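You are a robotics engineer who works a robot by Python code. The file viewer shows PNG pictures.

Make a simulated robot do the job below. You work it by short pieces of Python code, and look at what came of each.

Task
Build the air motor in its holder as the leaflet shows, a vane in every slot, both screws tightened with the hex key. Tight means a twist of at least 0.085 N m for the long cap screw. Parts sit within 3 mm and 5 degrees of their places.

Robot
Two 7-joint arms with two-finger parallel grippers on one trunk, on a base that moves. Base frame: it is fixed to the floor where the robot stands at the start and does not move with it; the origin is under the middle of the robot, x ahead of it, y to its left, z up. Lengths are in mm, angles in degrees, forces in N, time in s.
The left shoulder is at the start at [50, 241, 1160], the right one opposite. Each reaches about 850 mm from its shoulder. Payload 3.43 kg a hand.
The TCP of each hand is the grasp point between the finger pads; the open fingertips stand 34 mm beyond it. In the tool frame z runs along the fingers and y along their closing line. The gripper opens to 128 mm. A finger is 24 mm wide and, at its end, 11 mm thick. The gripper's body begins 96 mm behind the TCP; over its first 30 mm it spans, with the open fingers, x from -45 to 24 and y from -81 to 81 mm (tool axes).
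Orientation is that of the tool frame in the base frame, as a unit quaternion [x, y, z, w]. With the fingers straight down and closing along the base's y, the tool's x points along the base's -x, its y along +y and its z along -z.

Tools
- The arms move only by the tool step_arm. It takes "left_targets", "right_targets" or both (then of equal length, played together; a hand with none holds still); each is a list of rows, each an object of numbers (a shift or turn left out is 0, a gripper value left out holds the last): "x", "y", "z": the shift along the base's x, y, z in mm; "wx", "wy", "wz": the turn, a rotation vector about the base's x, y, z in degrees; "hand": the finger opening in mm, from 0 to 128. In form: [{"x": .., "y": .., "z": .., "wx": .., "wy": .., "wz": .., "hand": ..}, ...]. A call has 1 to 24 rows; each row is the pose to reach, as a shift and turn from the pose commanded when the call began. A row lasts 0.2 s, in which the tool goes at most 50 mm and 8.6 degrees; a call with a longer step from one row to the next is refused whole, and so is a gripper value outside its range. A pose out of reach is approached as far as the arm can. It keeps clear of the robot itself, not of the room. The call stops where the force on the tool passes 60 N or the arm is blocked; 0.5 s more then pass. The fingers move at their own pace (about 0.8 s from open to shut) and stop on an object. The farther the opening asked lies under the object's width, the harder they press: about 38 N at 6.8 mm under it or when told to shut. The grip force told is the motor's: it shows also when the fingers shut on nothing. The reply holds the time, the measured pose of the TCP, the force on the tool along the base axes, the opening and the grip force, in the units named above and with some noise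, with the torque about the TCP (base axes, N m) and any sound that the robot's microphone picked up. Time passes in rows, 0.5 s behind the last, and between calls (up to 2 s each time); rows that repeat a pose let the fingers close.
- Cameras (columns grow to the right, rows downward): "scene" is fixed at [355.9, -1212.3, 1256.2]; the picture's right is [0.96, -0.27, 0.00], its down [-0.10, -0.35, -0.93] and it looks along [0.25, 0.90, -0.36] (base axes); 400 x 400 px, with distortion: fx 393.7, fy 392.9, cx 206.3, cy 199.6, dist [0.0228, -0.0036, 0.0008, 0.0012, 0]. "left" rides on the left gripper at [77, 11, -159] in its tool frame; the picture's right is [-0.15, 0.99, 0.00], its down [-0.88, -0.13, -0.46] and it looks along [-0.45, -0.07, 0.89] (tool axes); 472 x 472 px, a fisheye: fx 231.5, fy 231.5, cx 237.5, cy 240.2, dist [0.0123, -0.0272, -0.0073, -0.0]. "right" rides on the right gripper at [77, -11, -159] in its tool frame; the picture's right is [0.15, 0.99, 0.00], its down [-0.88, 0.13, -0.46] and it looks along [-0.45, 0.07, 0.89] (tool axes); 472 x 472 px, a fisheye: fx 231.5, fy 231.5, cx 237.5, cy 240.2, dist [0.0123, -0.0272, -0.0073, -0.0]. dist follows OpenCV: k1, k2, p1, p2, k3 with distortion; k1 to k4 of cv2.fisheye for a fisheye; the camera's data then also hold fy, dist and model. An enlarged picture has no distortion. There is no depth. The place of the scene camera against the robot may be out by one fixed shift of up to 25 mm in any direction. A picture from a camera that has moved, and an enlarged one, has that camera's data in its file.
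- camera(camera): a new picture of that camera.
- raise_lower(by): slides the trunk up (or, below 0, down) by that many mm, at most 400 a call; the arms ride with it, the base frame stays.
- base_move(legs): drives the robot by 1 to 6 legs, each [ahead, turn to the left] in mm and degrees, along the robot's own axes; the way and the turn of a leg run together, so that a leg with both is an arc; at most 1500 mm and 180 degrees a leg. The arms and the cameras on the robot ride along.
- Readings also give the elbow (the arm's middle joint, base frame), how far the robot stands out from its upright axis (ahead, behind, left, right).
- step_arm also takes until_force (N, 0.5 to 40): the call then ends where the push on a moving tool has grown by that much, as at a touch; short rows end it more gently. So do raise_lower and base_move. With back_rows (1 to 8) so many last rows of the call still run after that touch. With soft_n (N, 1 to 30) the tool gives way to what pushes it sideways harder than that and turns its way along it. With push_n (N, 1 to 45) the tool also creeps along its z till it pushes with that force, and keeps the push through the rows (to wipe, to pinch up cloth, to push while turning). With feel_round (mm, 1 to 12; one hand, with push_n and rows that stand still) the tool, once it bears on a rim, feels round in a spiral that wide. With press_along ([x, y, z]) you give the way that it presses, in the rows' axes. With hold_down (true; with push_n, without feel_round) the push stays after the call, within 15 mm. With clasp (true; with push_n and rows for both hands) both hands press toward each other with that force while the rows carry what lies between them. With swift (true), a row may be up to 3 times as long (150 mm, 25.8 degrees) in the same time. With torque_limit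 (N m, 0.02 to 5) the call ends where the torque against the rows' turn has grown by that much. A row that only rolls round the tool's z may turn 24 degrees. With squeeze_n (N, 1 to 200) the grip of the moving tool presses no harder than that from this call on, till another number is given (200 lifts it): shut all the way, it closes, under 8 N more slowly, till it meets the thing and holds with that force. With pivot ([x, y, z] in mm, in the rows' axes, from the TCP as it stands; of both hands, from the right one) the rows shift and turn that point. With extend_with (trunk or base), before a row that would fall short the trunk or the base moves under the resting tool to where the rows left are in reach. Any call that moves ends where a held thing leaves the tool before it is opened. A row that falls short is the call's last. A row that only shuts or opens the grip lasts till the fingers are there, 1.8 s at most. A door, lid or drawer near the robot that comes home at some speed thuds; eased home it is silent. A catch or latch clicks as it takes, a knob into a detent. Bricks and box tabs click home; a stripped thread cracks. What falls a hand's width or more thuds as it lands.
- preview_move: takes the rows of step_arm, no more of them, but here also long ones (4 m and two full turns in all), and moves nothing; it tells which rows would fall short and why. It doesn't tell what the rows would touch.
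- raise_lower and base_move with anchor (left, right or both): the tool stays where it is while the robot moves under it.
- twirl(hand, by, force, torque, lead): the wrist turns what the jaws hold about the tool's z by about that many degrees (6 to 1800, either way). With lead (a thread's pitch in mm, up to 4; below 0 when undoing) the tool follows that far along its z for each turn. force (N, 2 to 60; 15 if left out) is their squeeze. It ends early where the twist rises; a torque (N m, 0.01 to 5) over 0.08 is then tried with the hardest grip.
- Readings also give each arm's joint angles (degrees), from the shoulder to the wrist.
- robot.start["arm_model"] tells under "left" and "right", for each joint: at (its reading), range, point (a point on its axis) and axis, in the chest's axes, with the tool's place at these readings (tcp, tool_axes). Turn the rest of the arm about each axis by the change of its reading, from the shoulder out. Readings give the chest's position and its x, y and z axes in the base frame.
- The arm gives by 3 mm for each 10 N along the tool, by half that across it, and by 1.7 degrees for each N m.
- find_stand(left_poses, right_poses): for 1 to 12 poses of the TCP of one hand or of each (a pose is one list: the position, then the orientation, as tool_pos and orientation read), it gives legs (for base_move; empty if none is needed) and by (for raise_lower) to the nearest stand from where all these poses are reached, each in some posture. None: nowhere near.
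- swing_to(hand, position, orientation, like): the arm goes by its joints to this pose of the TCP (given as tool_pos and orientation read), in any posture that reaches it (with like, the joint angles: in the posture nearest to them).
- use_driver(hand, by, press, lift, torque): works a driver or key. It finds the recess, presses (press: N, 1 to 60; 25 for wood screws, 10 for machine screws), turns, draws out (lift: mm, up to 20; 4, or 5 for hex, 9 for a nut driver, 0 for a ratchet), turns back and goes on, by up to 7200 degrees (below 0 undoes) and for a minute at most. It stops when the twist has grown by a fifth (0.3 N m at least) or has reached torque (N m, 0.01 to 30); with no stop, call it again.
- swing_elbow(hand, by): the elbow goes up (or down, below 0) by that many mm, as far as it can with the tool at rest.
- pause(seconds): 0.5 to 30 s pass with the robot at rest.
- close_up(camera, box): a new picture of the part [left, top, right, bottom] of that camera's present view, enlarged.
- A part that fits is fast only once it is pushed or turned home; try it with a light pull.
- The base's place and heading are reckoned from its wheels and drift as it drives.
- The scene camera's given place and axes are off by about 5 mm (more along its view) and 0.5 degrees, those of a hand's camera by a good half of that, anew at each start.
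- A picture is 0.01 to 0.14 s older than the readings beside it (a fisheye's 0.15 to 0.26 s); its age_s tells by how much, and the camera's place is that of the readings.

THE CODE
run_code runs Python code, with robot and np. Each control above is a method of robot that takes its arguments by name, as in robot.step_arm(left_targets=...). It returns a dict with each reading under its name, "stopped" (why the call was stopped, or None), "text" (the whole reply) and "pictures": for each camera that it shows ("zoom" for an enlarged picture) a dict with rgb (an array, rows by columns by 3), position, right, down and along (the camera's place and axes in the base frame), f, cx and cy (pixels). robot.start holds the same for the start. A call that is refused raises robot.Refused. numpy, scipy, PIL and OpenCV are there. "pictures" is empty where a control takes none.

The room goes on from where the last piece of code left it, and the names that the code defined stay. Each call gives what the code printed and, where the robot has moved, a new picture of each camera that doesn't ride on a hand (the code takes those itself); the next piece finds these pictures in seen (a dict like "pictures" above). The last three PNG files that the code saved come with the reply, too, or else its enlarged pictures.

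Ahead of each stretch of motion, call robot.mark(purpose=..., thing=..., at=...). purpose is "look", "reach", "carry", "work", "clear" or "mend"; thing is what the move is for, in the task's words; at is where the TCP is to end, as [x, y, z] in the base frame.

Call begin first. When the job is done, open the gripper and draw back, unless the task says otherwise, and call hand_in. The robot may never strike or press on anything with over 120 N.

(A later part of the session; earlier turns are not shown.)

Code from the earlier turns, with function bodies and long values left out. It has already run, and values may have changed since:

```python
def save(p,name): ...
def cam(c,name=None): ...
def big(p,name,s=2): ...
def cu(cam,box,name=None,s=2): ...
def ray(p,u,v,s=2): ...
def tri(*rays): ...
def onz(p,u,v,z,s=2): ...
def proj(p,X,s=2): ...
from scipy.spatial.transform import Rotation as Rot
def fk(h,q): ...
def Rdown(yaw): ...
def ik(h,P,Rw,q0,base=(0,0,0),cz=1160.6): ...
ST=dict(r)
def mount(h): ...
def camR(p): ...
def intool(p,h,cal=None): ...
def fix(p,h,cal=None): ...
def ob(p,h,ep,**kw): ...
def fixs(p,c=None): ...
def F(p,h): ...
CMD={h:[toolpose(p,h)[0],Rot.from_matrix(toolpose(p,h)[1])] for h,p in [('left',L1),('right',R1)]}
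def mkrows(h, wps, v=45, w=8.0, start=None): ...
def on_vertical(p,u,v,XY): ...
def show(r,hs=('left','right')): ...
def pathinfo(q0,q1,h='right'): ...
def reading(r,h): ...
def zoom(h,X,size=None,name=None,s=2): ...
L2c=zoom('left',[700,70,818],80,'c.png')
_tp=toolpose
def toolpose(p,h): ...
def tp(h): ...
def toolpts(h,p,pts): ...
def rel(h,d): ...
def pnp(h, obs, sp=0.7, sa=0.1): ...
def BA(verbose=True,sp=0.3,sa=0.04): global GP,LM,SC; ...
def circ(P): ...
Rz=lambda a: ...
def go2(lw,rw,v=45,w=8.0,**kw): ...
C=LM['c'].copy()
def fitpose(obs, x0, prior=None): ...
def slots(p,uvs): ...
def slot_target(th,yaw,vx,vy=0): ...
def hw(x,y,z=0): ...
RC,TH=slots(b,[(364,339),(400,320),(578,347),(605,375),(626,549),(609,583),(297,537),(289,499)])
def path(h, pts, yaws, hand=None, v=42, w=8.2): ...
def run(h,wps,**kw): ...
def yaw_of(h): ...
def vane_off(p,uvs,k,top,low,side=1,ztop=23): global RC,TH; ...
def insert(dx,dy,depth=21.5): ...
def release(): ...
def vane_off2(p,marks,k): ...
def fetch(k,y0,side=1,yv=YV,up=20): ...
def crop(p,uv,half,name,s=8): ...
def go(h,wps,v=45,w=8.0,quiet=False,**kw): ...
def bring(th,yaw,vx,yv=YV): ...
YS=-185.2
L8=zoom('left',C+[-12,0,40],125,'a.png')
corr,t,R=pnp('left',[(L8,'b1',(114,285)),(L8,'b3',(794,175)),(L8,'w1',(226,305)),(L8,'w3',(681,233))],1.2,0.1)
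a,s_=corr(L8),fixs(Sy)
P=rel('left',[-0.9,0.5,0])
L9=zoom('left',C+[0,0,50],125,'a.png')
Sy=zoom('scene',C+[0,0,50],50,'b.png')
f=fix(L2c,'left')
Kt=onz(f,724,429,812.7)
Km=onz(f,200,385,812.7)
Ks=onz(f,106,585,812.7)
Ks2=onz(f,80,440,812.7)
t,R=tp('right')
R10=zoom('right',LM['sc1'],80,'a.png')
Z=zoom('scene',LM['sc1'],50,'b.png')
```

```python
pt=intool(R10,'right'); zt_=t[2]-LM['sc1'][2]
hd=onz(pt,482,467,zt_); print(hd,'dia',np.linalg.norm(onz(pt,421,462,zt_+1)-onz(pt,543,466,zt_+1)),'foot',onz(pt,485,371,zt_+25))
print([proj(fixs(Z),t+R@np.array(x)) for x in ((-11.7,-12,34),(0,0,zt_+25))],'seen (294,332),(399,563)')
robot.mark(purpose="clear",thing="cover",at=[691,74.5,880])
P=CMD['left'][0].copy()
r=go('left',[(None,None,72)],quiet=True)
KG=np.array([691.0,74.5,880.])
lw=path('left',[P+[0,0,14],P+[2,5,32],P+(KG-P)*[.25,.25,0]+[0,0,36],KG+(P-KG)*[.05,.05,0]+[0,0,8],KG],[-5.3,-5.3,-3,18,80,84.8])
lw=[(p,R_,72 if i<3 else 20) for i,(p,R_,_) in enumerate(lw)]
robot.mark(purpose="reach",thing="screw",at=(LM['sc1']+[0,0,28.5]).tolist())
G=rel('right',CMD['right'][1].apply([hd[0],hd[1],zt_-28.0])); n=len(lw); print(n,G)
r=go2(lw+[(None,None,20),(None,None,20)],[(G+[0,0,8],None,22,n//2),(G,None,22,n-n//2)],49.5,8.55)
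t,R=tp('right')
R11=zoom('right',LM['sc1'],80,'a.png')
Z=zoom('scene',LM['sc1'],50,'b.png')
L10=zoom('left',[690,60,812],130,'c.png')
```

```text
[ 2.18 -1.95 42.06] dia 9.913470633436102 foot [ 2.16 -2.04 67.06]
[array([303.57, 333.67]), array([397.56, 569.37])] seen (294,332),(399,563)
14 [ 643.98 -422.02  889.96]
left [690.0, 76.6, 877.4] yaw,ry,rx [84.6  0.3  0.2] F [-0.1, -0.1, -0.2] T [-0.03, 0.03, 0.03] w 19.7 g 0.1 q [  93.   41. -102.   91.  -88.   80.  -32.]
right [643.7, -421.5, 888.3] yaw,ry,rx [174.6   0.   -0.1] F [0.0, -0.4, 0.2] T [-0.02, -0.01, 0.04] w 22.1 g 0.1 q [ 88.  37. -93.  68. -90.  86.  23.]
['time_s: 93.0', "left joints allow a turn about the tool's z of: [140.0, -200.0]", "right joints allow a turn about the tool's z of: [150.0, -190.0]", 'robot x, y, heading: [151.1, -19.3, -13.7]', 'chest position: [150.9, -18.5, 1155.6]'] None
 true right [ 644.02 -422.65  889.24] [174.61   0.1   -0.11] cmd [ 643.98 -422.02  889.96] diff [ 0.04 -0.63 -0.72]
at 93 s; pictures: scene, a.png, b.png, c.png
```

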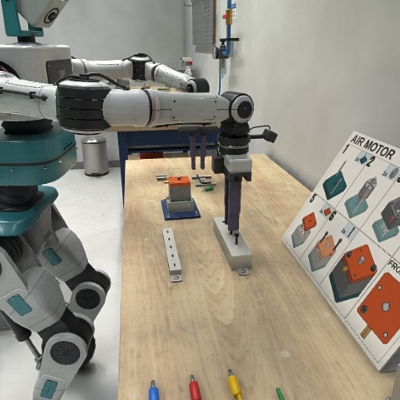

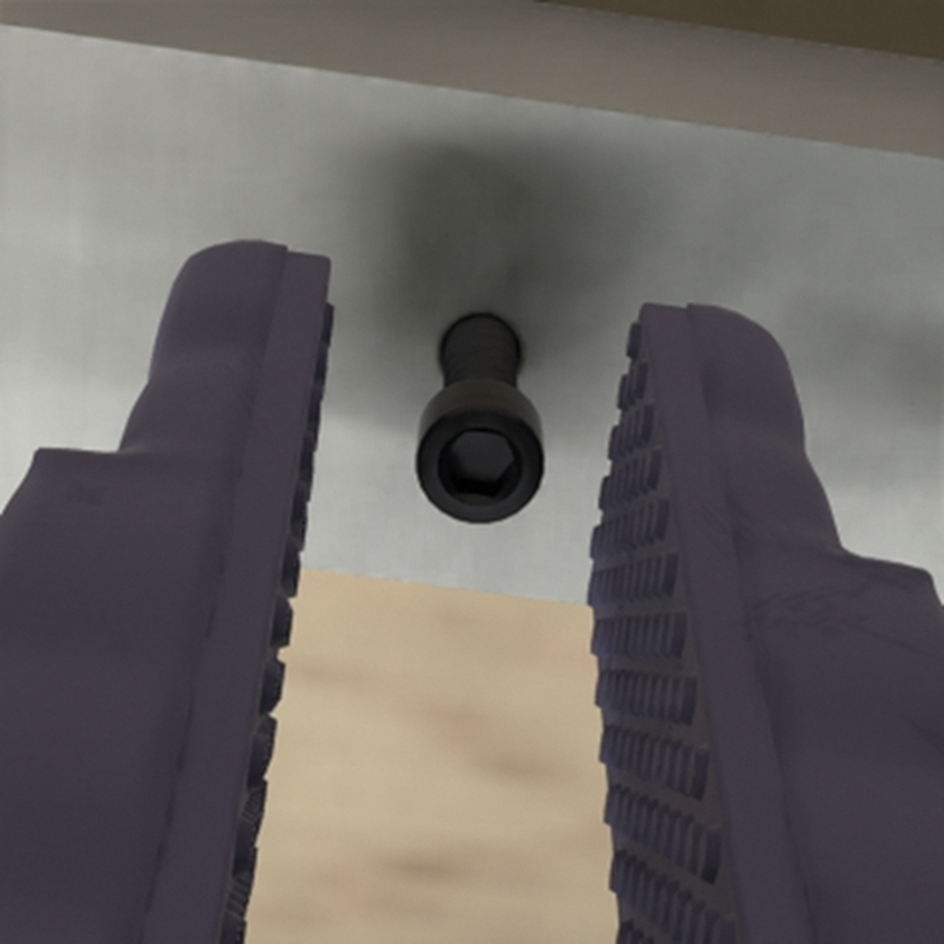

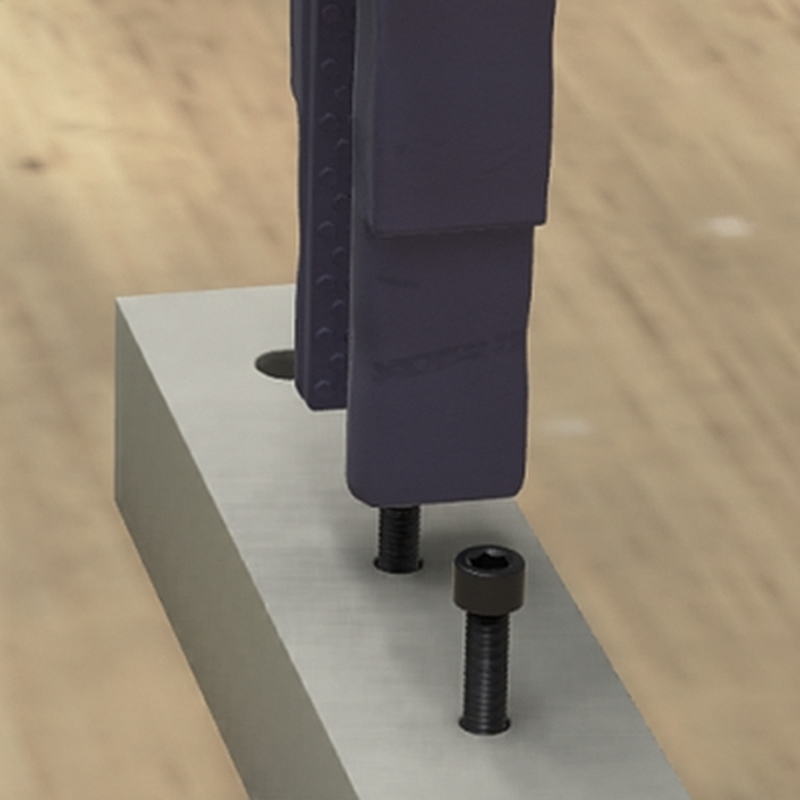

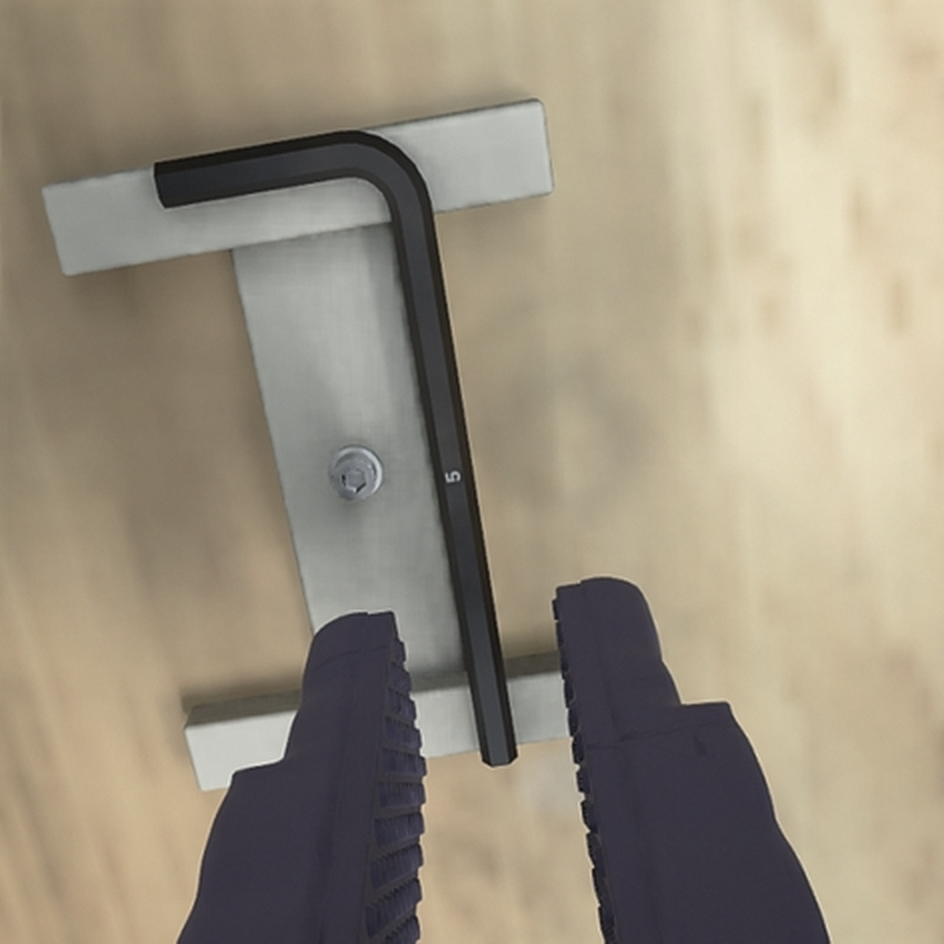

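```python
pt=intool(R11,'right'); zt_=t[2]-LM['sc1'][2]
hd=onz(pt,480,466,zt_); print(hd,'dia',np.linalg.norm(onz(pt,416,459,zt_+1)-onz(pt,545,463,zt_+1)),'foot',onz(pt,481,353,zt_+25))
print([proj(fixs(Z),t+R@np.array(x)) for x in ((-11.7,-12,34),(hd[0],hd[1],zt_+25))],'seen (311,411),(399,563)')
f=fix(L9,'left'); corr,_,_=pnp('left',[(L9,'b1',(60,114)),(L9,'w1',(181,141)),(L9,'w3',(686,60))],1.2,0.1); a=corr(L9); s_=fixs(Sy)
CP=fitpose([(a,(-21,-21,0),(272,346)),(a,(-21,21,0),(635,291)),(a,(10,22.5,0),(673,533)),(a,(21,-21,0),(340,661)),(s_,(-21,21,0),(269,363)),(s_,(-21,-21,0),(293,437)),(s_,(21,-21,0),(535,423))],[574,-166,891.3,-5,0,0],[9,9,1,9,.1,.1])
H1=CP[:2]+Rz(CP[3])@[-21,21]; H2=CP[:2]+Rz(CP[3])@[21,-21]; print(H1,H2)
```

```text
[-1.38  1.42 29.22] dia 9.925683855533581 foot [-1.27  1.41 54.22]
[array([316.46, 402.75]), array([404.02, 562.39])] seen (311,411),(399,563)
pnp [-0.45 -0.32  0.66 -0.03 -0.02  0.02] res [-0.2  1.3 -0.1 -1.2  0.2  0. ] tool [ 573.1  -165.52  918.31]
pose [ 574.51 -165.68  891.65   -4.98   -0.02   -0.03] res [ 1.1  0.7 -1.2  0.7 -0.4 -0.   0.3 -2.1 -0.2 -0.6  0.3  0.4 -0.5 -0.6]
[ 555.41 -142.93] [ 593.61 -188.42]
at 93 s; pictures: none, as the robot has not moved
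```

```python
G=rel('right',CMD['right'][1].apply([-1.1,1.1,0.3]))
r=go('right',[(G,None,16),(G,None,0)],squeeze_n=25)
def bring_screw(Hxy):
    G=CMD['right'][0].copy(); T=np.r_[Hxy,986.]
    robot.mark(purpose="carry",thing="screw",at=[Hxy[0],Hxy[1],932])
    w=path('right',[G+[0,0,10],G+[0,0,30],G+[0,0,55],G+(T-G)*[.04,.04,0]+[0,0,85],G+(T-G)*[.3,.3,0]+[0,0,112],T+(G-T)*[.1,.1,0]+[0,0,22],T+(G-T)*[.005,.005,0]+[0,0,14],T+[0,0,4],T],[YS]*10)
    return run('right',w+[(None,None,None),(None,None,None)])
r=bring_screw(H1)
t,R=tp('right')
R12=zoom('right',np.r_[H1,910],100,'a.png')
Sy=zoom('scene',C+[0,0,75],50,'b.png')
```

```text
right [642.5, -423.8, 888.4] yaw,ry,rx [174.6   0.   -0. ] F [1.3, 0.0, 0.6] T [0.0, 0.01, 0.0] w 9.0 g 24.6 q [ 88.  37. -93.  68. -90.  86.  23.]
['time_s: 94.1', "right joints allow a turn about the tool's z of: [150.0, -190.0]", 'robot x, y, heading: [151.1, -19.3, -13.7]', 'chest position: [150.9, -18.5, 1155.6]'] None
right [554.9, -143.4, 984.9] yaw,ry,rx [174.6   0.   -0.1] F [-0.4, 0.8, -0.6] T [-0.01, 0.0, 0.02] w 9.0 g 24.4 q [ 99.  18. -89.  97. -81.  93.  71.]
['time_s: 97.4', "right joints allow a turn about the tool's z of: [100.0, -240.0]", 'robot x, y, heading: [151.1, -19.3, -13.7]', 'chest position: [149.7, -18.0, 1158.2]'] None
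 true right [ 554.62 -143.36  984.53] [174.59   0.02  -0.01] cmd [ 555.41 -142.93  986.  ] diff [-0.79 -0.43 -1.47]
at 97 s; pictures: scene, a.png, b.png
```

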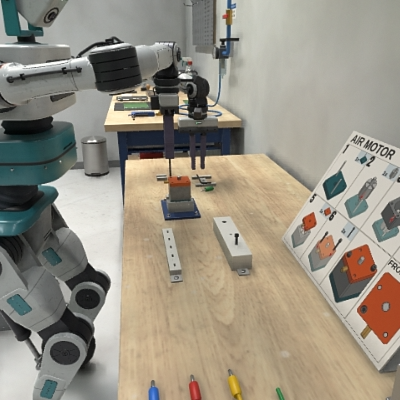

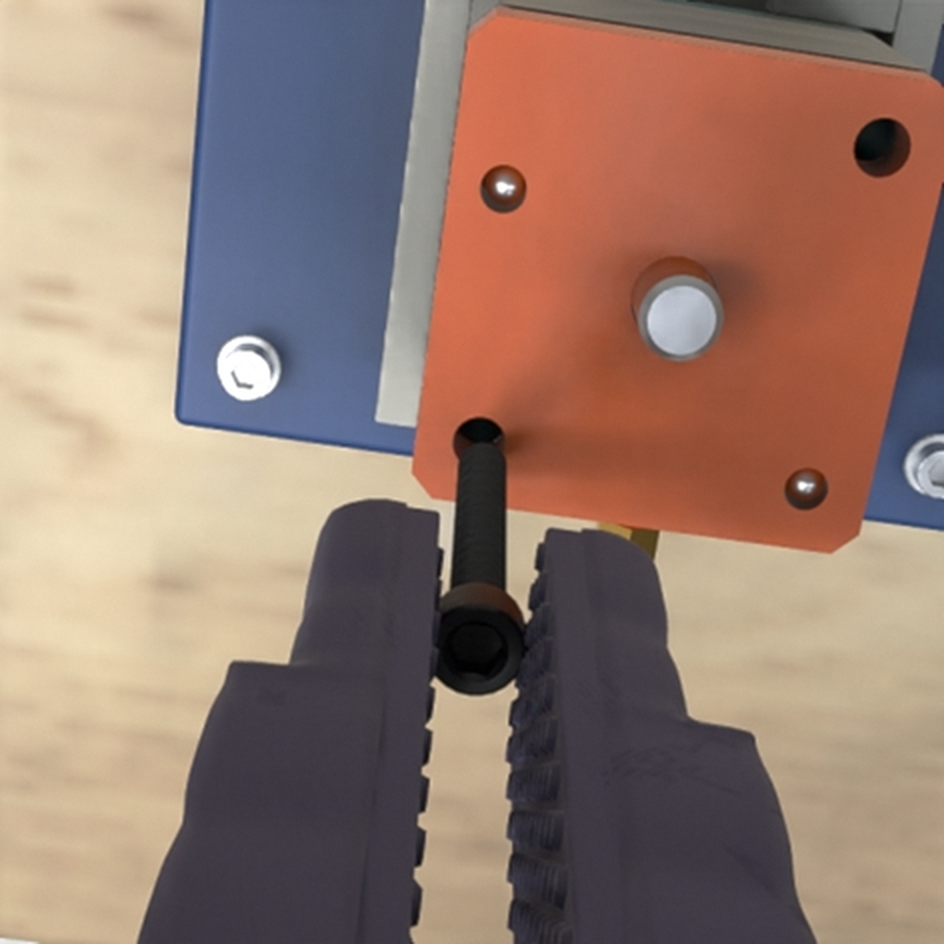

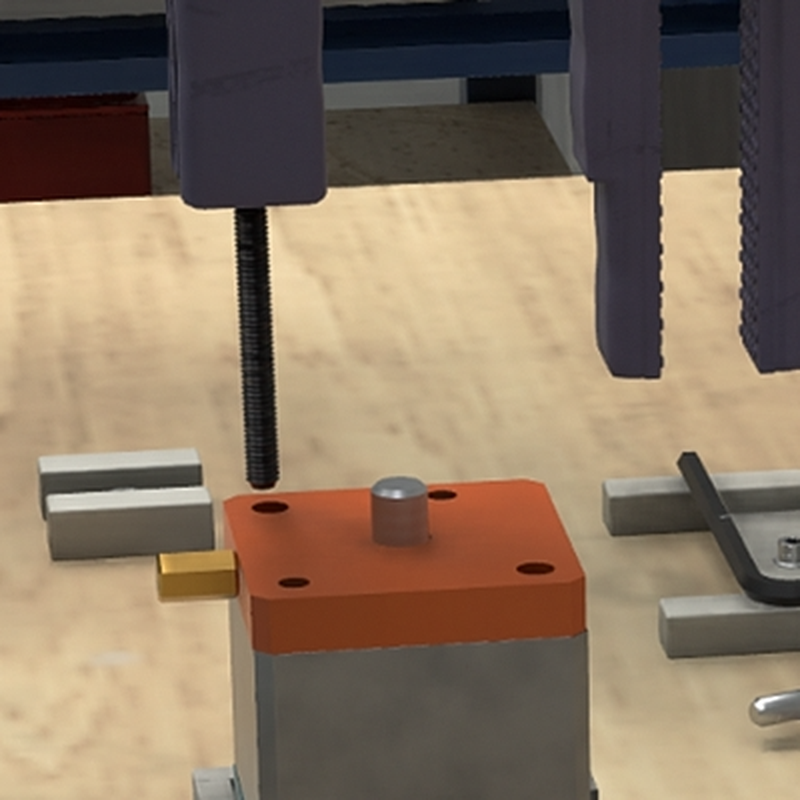

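```python
def screw_off(p,hole,head,tipc,ps,shole,stip,stop,Hxy):
    t,R=_tp(p,'right'); pt=intool(p,'right'); zc=t[2]-CP[2]
    a=onz(pt,*hole,zc); b=onz(pt,*head,29); c=onz(pt,*tipc,87)
    print('hole',a,'head',b,'tip',c,'dy',a[1]-c[1])
    s_=fixs(ps); A=on_vertical(s_,*shole,Hxy); B_=on_vertical(s_,*stip,Hxy); T_=on_vertical(s_,*stop,Hxy)
    print('scene hole',A,'tip',B_,'top',T_)
screw_off(R12,(478,441),(478,650),(482,465),Sy,(270,507),(263,484),(252,212),H1)
```

```text
hole [ 2.5  -0.66 92.88] head [-0.02  0.2  29.  ] tip [ 1.26  0.07 87.  ] dy -0.73
scene hole [ 555.62 -142.97  891.44] tip [ 554.54 -142.78  895.79] top [ 554.4  -142.75  945.93]
at 97 s; pictures: none, as the robot has not moved
```

```python
P=rel('right',CMD['right'][1].apply([1.0,-0.6,0]))
r=go('right',[(P+[0,0,-1],None,None),(P+[0,0,-10],None,None,3),(P+[0,0,-50],None,None,8),(P+[0,0,-58],None,None,4)],until_force=4)
t,R=tp('right')
R12=zoom('right',np.r_[H1,900],100,'a.png')
Sy=zoom('scene',C+[0,0,75],50,'b.png')
```

```text
right [555.8, -143.7, 930.9] yaw,ry,rx [174.6   0.   -0.1] F [0.1, -0.4, 0.8] T [-0.02, 0.0, 0.0] w 9.0 g 24.5 q [ 94.  18. -92.  98. -87.  88.  71.]
['time_s: 101.3', "right joints allow a turn about the tool's z of: [100.0, -240.0]", 'robot x, y, heading: [151.1, -19.3, -13.7]', 'chest position: [149.7, -18.0, 1158.2]', "stopped in row 16 (right hand): the force on the tool changed by as much as was asked; the commanded pose now lies on the row's line, as far along as the tool got"] stopped in row 16 (right hand): the force on the tool changed by as much as was asked; the commanded pose now lies on the row's line, as far along as the tool got
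 true right [ 557.22 -142.9   929.68] [174.59   0.13   0.01] cmd [ 556.46 -142.42  930.9 ] diff [ 0.76 -0.47 -1.22]
at 101 s; pictures: scene, a.png, b.png
```

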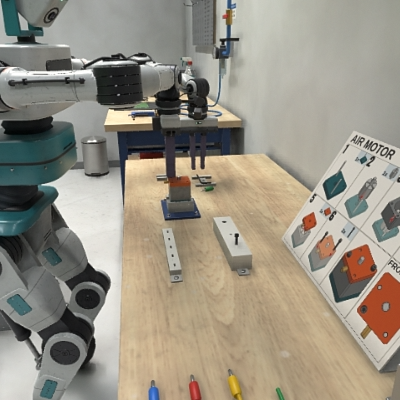

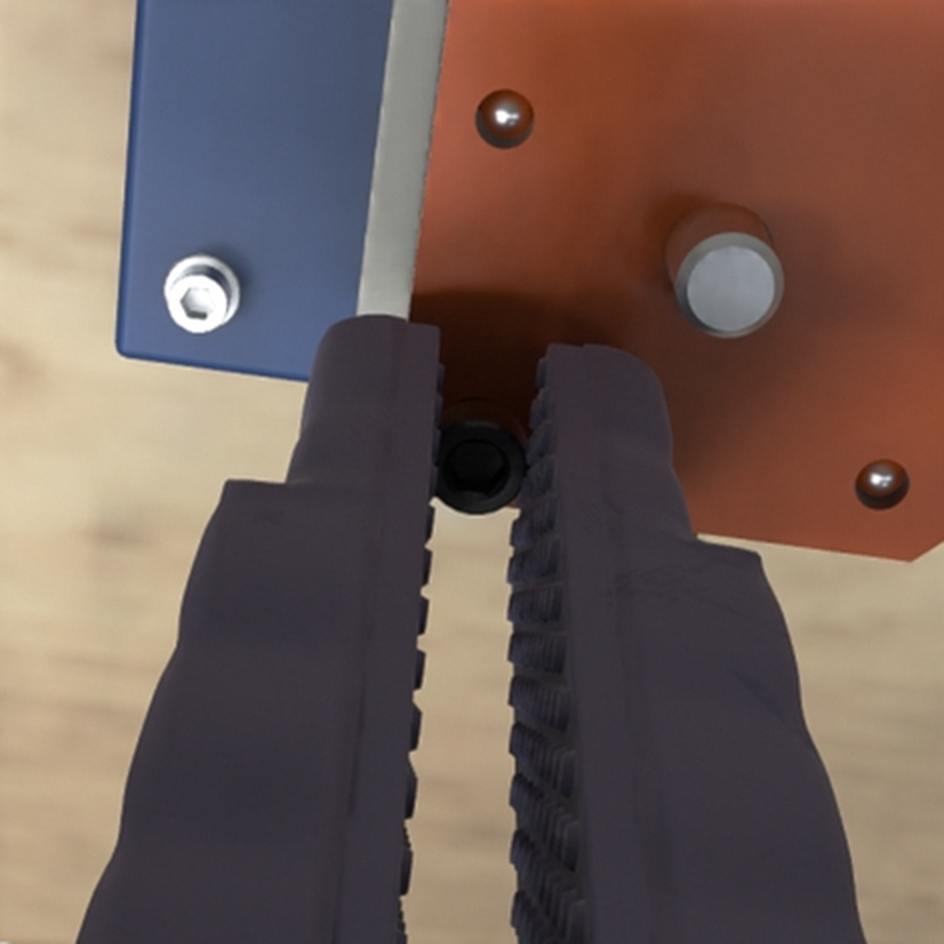

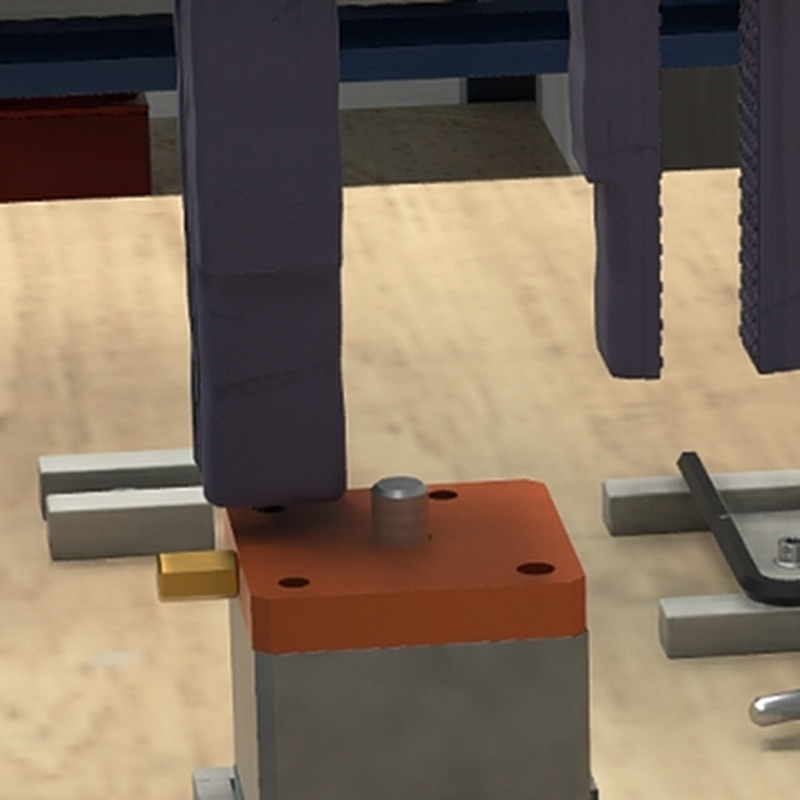

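```python
robot.mark(purpose="work",thing="screw",at=[H1[0],H1[1],928])
r=robot.twirl(hand='right',by=1080,force=12,torque=0.06,lead=1.0); ST.update(r); show(r,('right',))
t,R=tp('right')
R12=zoom('right',np.r_[H1,900],100,'a.png')
Sy=zoom('scene',C+[0,0,75],50,'b.png')
```

```text
right [554.6, -143.5, 929.0] yaw,ry,rx [173.7   0.3   0.8] F [-0.2, -0.3, 0.0] T [0.01, 0.01, -0.01] w 16.1 g 0.0 q [ 86.  18. -84.  98. -93.  95.  72.]
['time_s: 142.7', 'robot x, y, heading: [151.1, -19.3, -13.7]', 'chest position: [149.7, -18.0, 1158.2]', 'fingers rolled: 1080.0', 'strokes: 7'] None
 true right [ 556.4  -142.6   928.99] [173.67   0.3    0.64] cmd [ 556.46 -142.42  930.9 ] diff [-0.07 -0.17 -1.91]
at 143 s; pictures: scene, a.png, b.png
```

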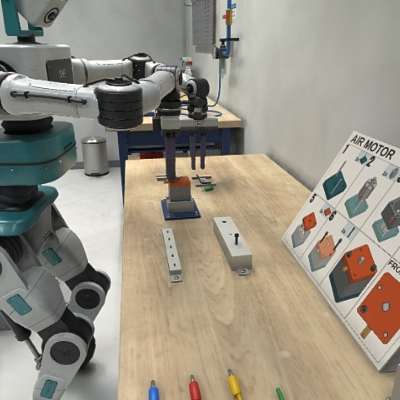

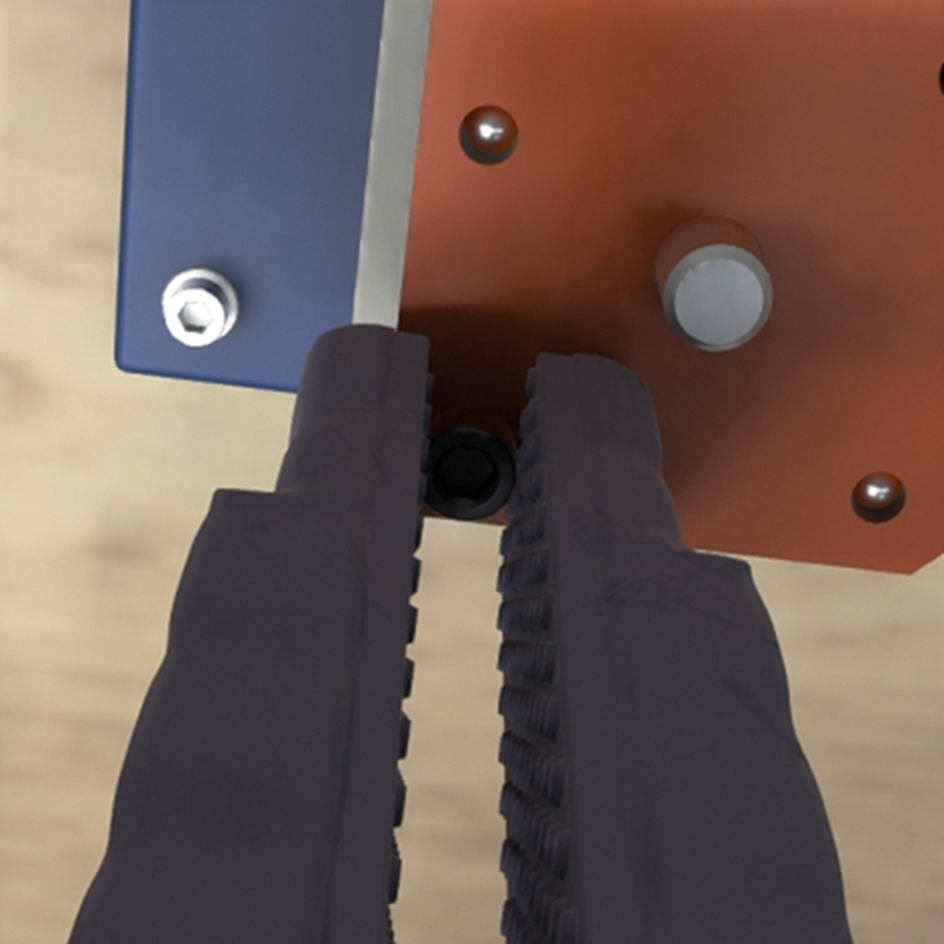

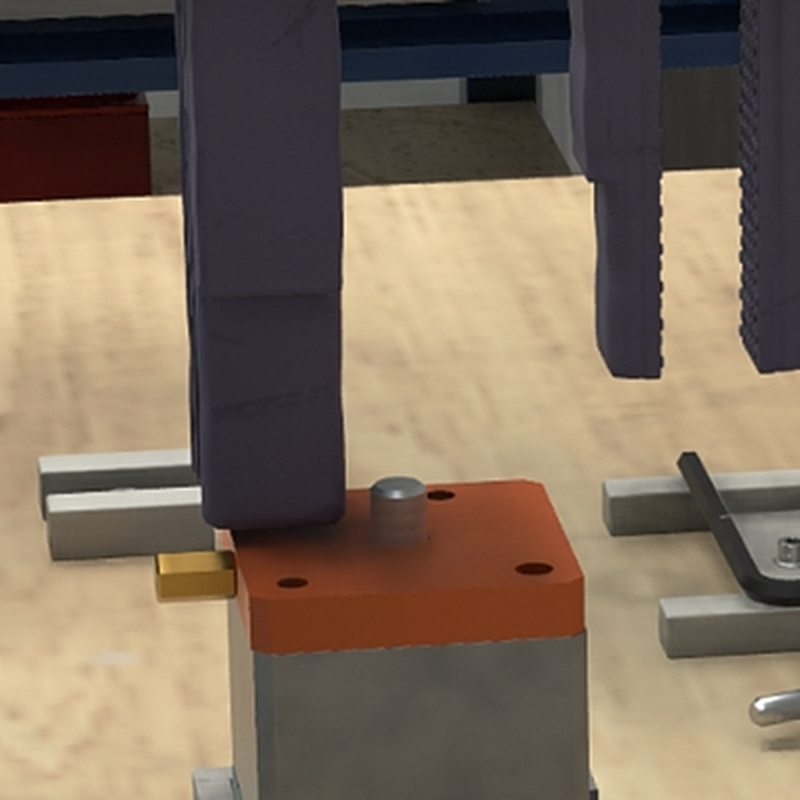

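```python
CMD['right']=[np.array([556.,-142.6,928.5]),Rdown(YS)]
P=CMD['right'][0].copy(); S2=LM['sc2']+[1.2,0.5,34+8]
robot.mark(purpose="reach",thing="screw",at=(LM['sc2']+[0,0,29]).tolist())
w=path('right',[P+[0,0,10],P+[0,-3,24],P+(S2-P)*[.2,.2,0]+[0,0,26],S2+(P-S2)*[.08,.08,0]+[0,0,16],S2+[0,0,3],S2],[YS]*7,22)
r=run('right',w+[(None,None,22),(None,None,22)])
t,R=tp('right')
R10=zoom('right',LM['sc2'],80,'a.png')
Sy=zoom('scene',C+[0,0,75],50,'b.png')
```

```text
right [638.1, -474.3, 902.8] yaw,ry,rx [173.7   0.3   0.7] F [-0.8, -0.4, 0.5] T [0.02, 0.0, -0.03] w 22.1 g 0.1 q [ 84.  40. -82.  63. -96.  92.  15.]
['time_s: 145.6', "right joints allow a turn about the tool's z of: [160.0, -180.0]", 'robot x, y, heading: [151.1, -19.3, -13.7]', 'chest position: [149.7, -18.1, 1158.2]'] None
 true right [ 637.54 -473.49  902.42] [173.66   0.32   0.64] cmd [ 638.33 -473.26  901.99] diff [-0.8  -0.23  0.43]
at 146 s; pictures: scene, a.png, b.png
```

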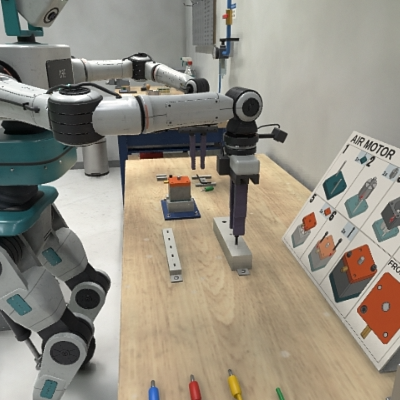

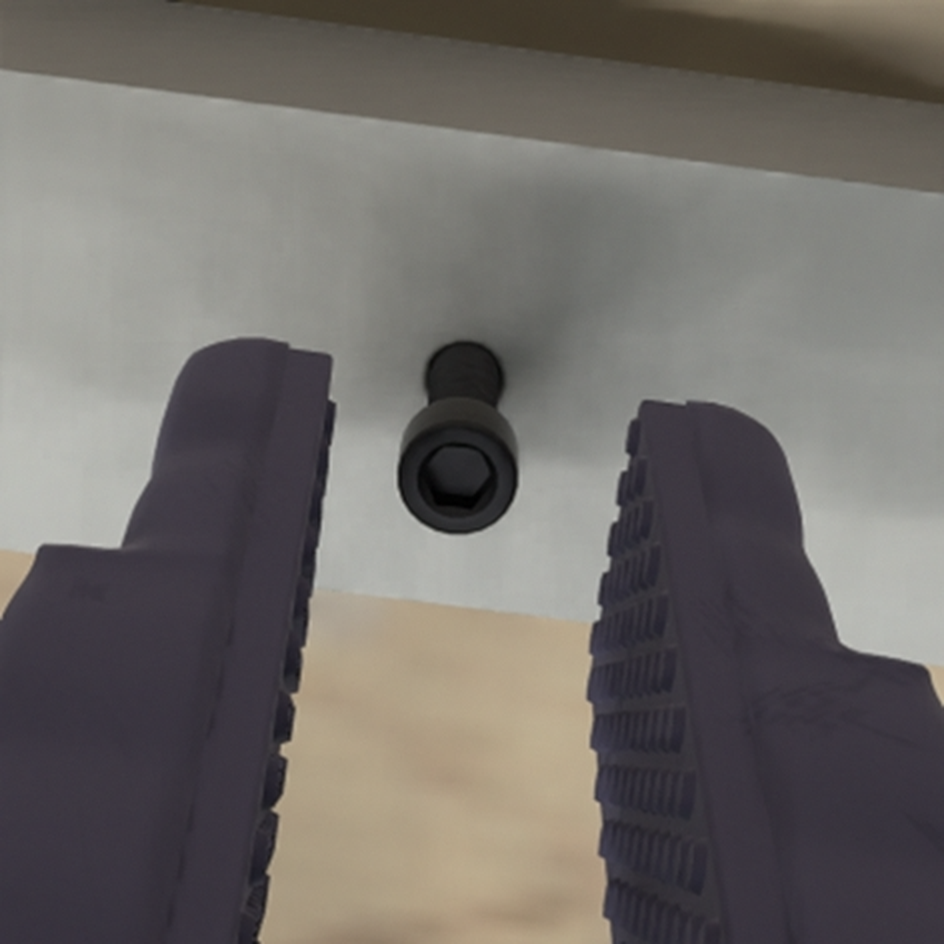

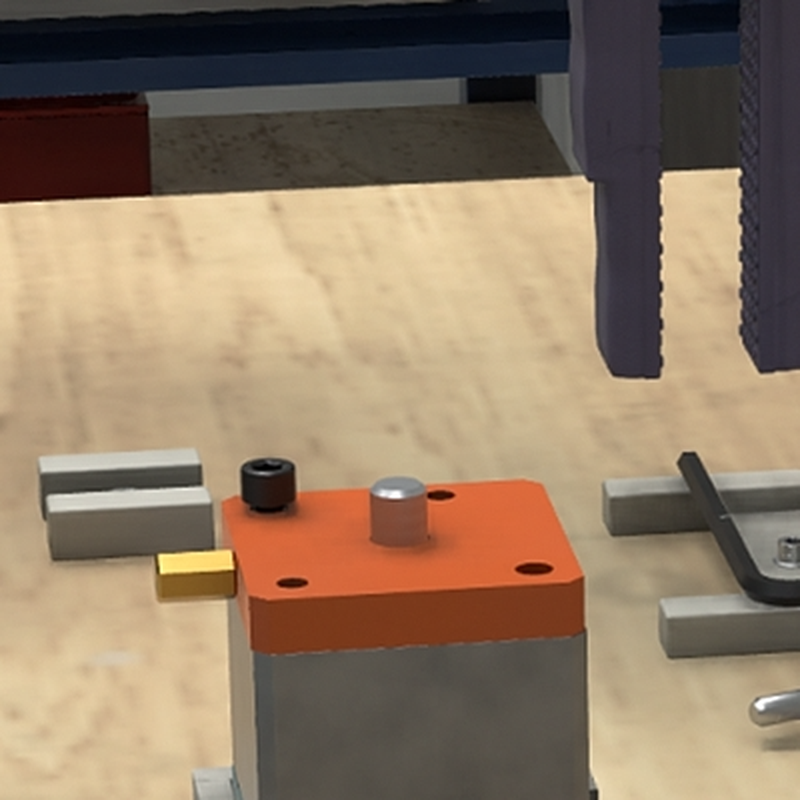

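```python
CMD['right'][1]=Rot.from_quat(ST['right_orientation'])
X=onz(fix(R10,'right'),458,476,LM['sc2'][2]); print(X,X-t)
G=rel('right',(X-t)*[.7,.7,1]+[0,0,28.7])
r=go('right',[(G+[0,0,5],Rdown(YS),20),(G,None,18),(G,None,0)],squeeze_n=25)
if not r['stopped']: r=bring_screw(H2+[0.6,0.3])
t,R=tp('right')
R12=zoom('right',np.r_[H2,910],100,'a.png')
Sy=zoom('scene',C+[0,0,75],50,'b.png')
```

```text
[ 637.78 -472.37  859.99] [  0.24   1.12 -42.43]
right [637.6, -473.5, 889.8] yaw,ry,rx [174.7   0.   -0. ] F [-0.4, -0.8, -0.5] T [-0.01, 0.0, 0.0] w 8.9 g 23.8 q [ 82.  40. -82.  63. -96.  90.  14.]
['time_s: 147.0', "right joints allow a turn about the tool's z of: [160.0, -180.0]", 'robot x, y, heading: [151.1, -19.3, -13.7]', 'chest position: [149.7, -18.0, 1158.2]'] None
right [594.6, -188.8, 985.3] yaw,ry,rx [174.7   0.   -0. ] F [-0.3, 0.0, 0.2] T [0.04, 0.01, 0.02] w 8.9 g 24.1 q [ 94.  20. -84.  89. -86.  98.  60.]
['time_s: 150.3', "right joints allow a turn about the tool's z of: [110.0, -230.0]", 'robot x, y, heading: [151.1, -19.3, -13.7]', 'chest position: [149.7, -18.0, 1157.7]'] None
 true right [ 594.72 -189.67  986.28] [174.67   0.06  -0.01] cmd [ 594.21 -188.12  986.  ] diff [ 0.51 -1.55  0.28]
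at 150 s; pictures: scene, a.png, b.png
```

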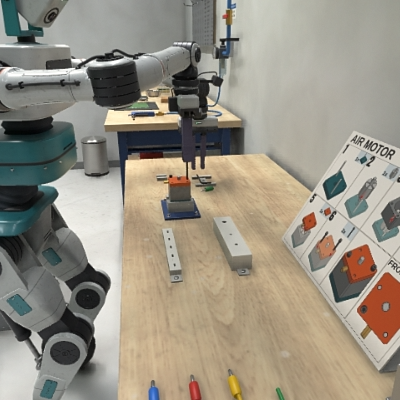

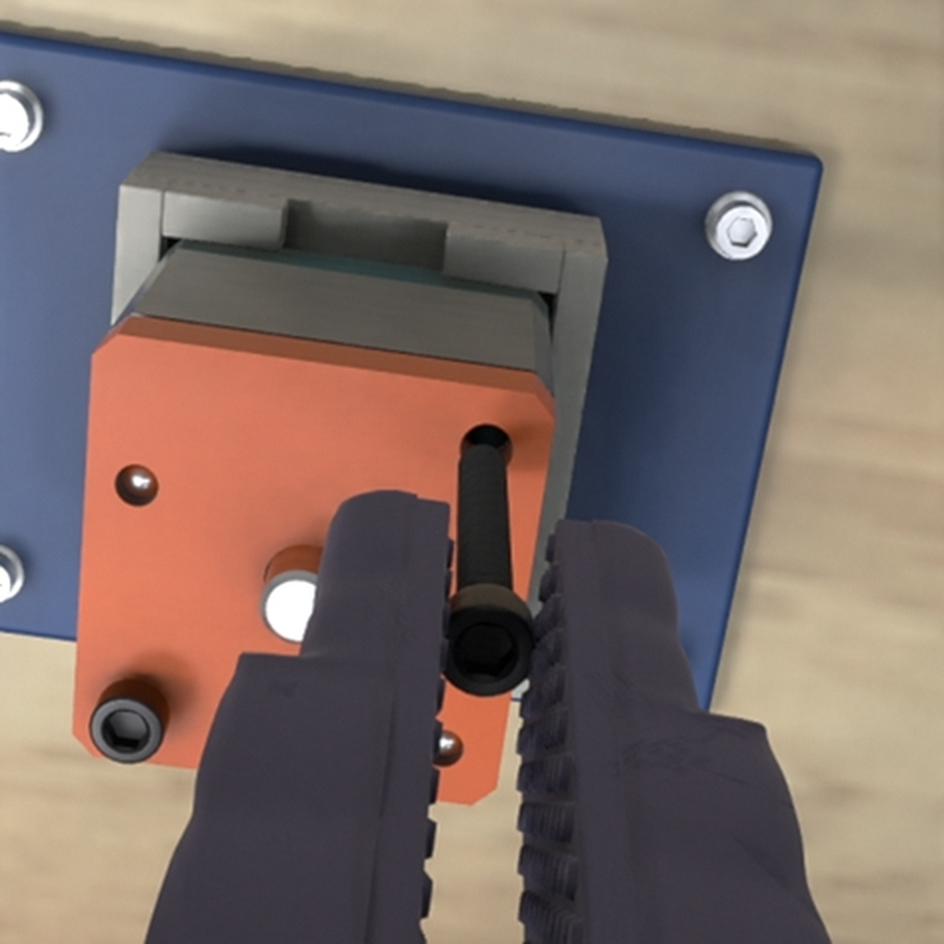

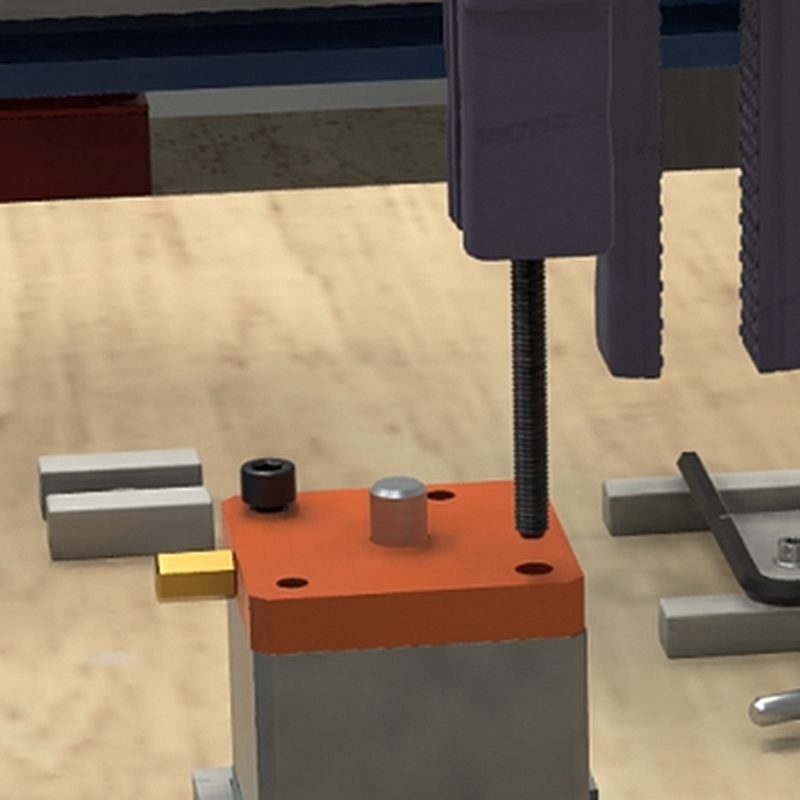

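```python
screw_off(R12,(486,448),(489,652),(483,467),Sy,(534,568),(532,533),(527,262),H2)
Z=zoom('scene',[650,-100,1080],130,'a.png')
```

```text
hole [-0.16 -0.54 94.64] head [-1.18  0.47 29.  ] tip [-0.34 -0.82 87.  ] dy 0.2799999999999999
scene hole [ 593.51 -188.4   891.3 ] tip [ 593.3  -188.35  897.71] top [ 593.41 -188.38  946.39]
at 150 s; pictures: a.png
```

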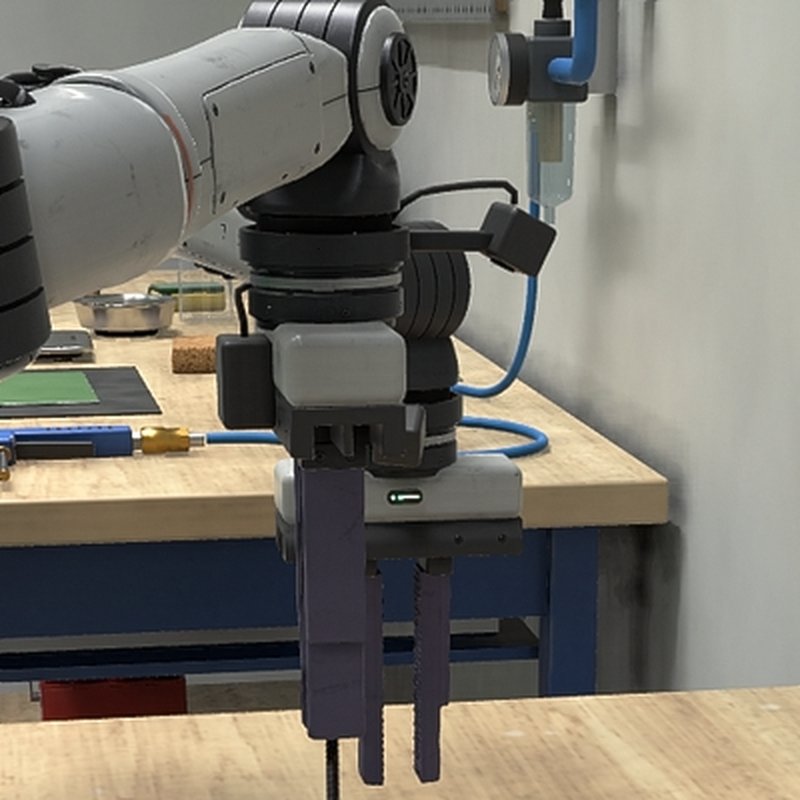

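```python
Rr=CMD['right'][1]; P0=CMD['right'][0].copy()
r=go('right',[(P0+Rr.apply([0.15,0.25,3]),None,None),(P0+Rr.apply([0.15,0.25,11]),None,None,3),(P0+Rr.apply([0.4,-0.6,35]),None,None,5),(P0+Rr.apply([0.4,-0.6,52]),None,None,4),(P0+Rr.apply([0.4,-0.6,60]),None,None,4)],until_force=4)
t,R=tp('right')
R12=zoom('right',np.r_[H2,900],100,'a.png')
Sy=zoom('scene',C+[0,0,75],50,'b.png')
```

```text
right [593.5, -190.2, 930.5] yaw,ry,rx [174.7   0.   -0. ] F [0.8, 0.0, 0.1] T [-0.02, 0.0, -0.01] w 8.9 g 24.3 q [ 89.  21. -87.  90. -91.  93.  61.]
['time_s: 154.4', "right joints allow a turn about the tool's z of: [110.0, -230.0]", 'robot x, y, heading: [151.1, -19.3, -13.7]', 'chest position: [150.3, -16.9, 1155.3]', "stopped in row 17 (right hand): the force on the tool changed by as much as was asked; the commanded pose now lies on the row's line, as far along as the tool got"] stopped in row 17 (right hand): the force on the tool changed by as much as was asked; the commanded pose now lies on the row's line, as far along as the tool got
 true right [ 594.13 -189.08  929.48] [174.71  -0.01   0.11] cmd [ 594.66 -187.56  930.5 ] diff [-0.53 -1.52 -1.02]
at 154 s; pictures: scene, a.png, b.png
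```

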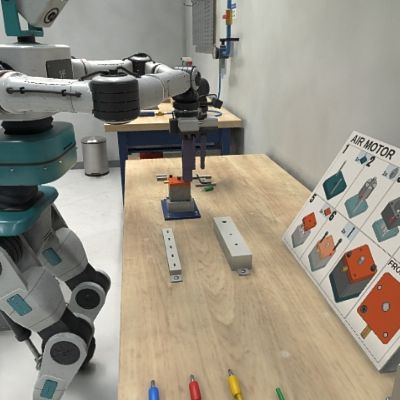

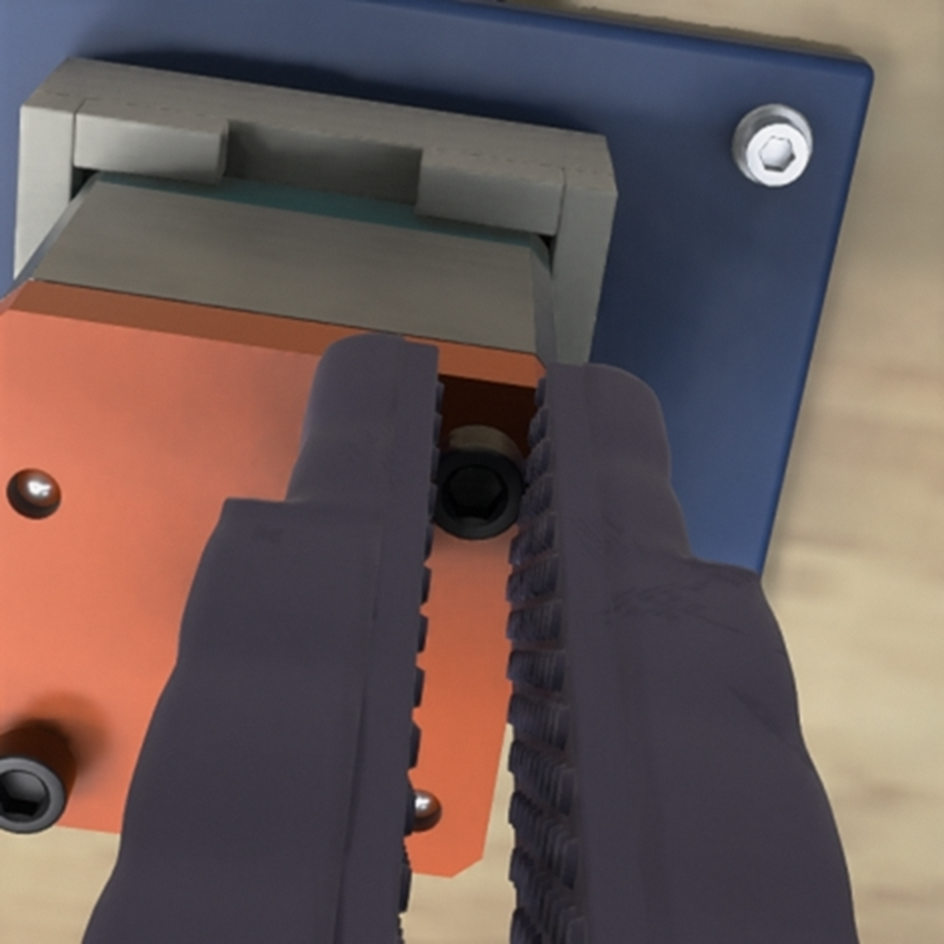

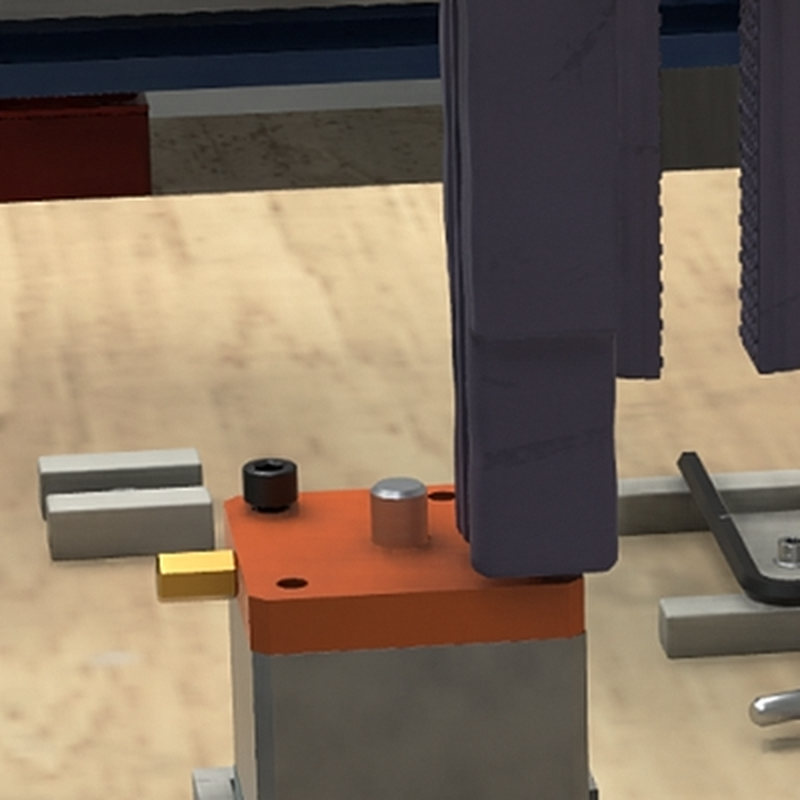

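```python
robot.mark(purpose="work",thing="screw",at=[H2[0],H2[1],928])
r=robot.twirl(hand='right',by=1080,force=12,torque=0.06,lead=1.0); ST.update(r); show(r)
t,R=tp('right')
Sy=zoom('scene',C+[0,0,75],50,'b.png')
t,R=tp('left')
L10=zoom('left',[690,60,812],130,'c.png')
```

```text
left [690.0, 76.4, 877.8] yaw,ry,rx [84.6 -0.   0.3] F [0.1, 0.3, -0.7] T [0.0, -0.03, -0.01] w 19.7 g 0.1 q [  93.   41. -102.   91.  -88.   80.  -32.]
right [594.6, -188.0, 927.2] yaw,ry,rx [-126.3    0.4    0.3] F [-0.6, 0.1, -0.3] T [-0.01, -0.01, 0.01] w 16.1 g 0.1 q [ 85.  21. -82.  90. -94.  96.   1.]
['time_s: 202.4', 'robot x, y, heading: [151.1, -19.3, -13.7]', 'chest position: [150.3, -16.9, 1155.4]', 'fingers rolled: 1080.0', 'strokes: 9'] None
 true right [ 593.77 -188.74  924.81] [-126.23    0.43    0.31] cmd [ 594.66 -187.56  930.5 ] diff [-0.88 -1.19 -5.69]
 true left [690.94  75.55 877.3 ] [84.65  0.13  0.33] cmd [691.   74.5 880. ] diff [-0.06  1.05 -2.7 ]
at 202 s; pictures: scene, b.png, c.png
```

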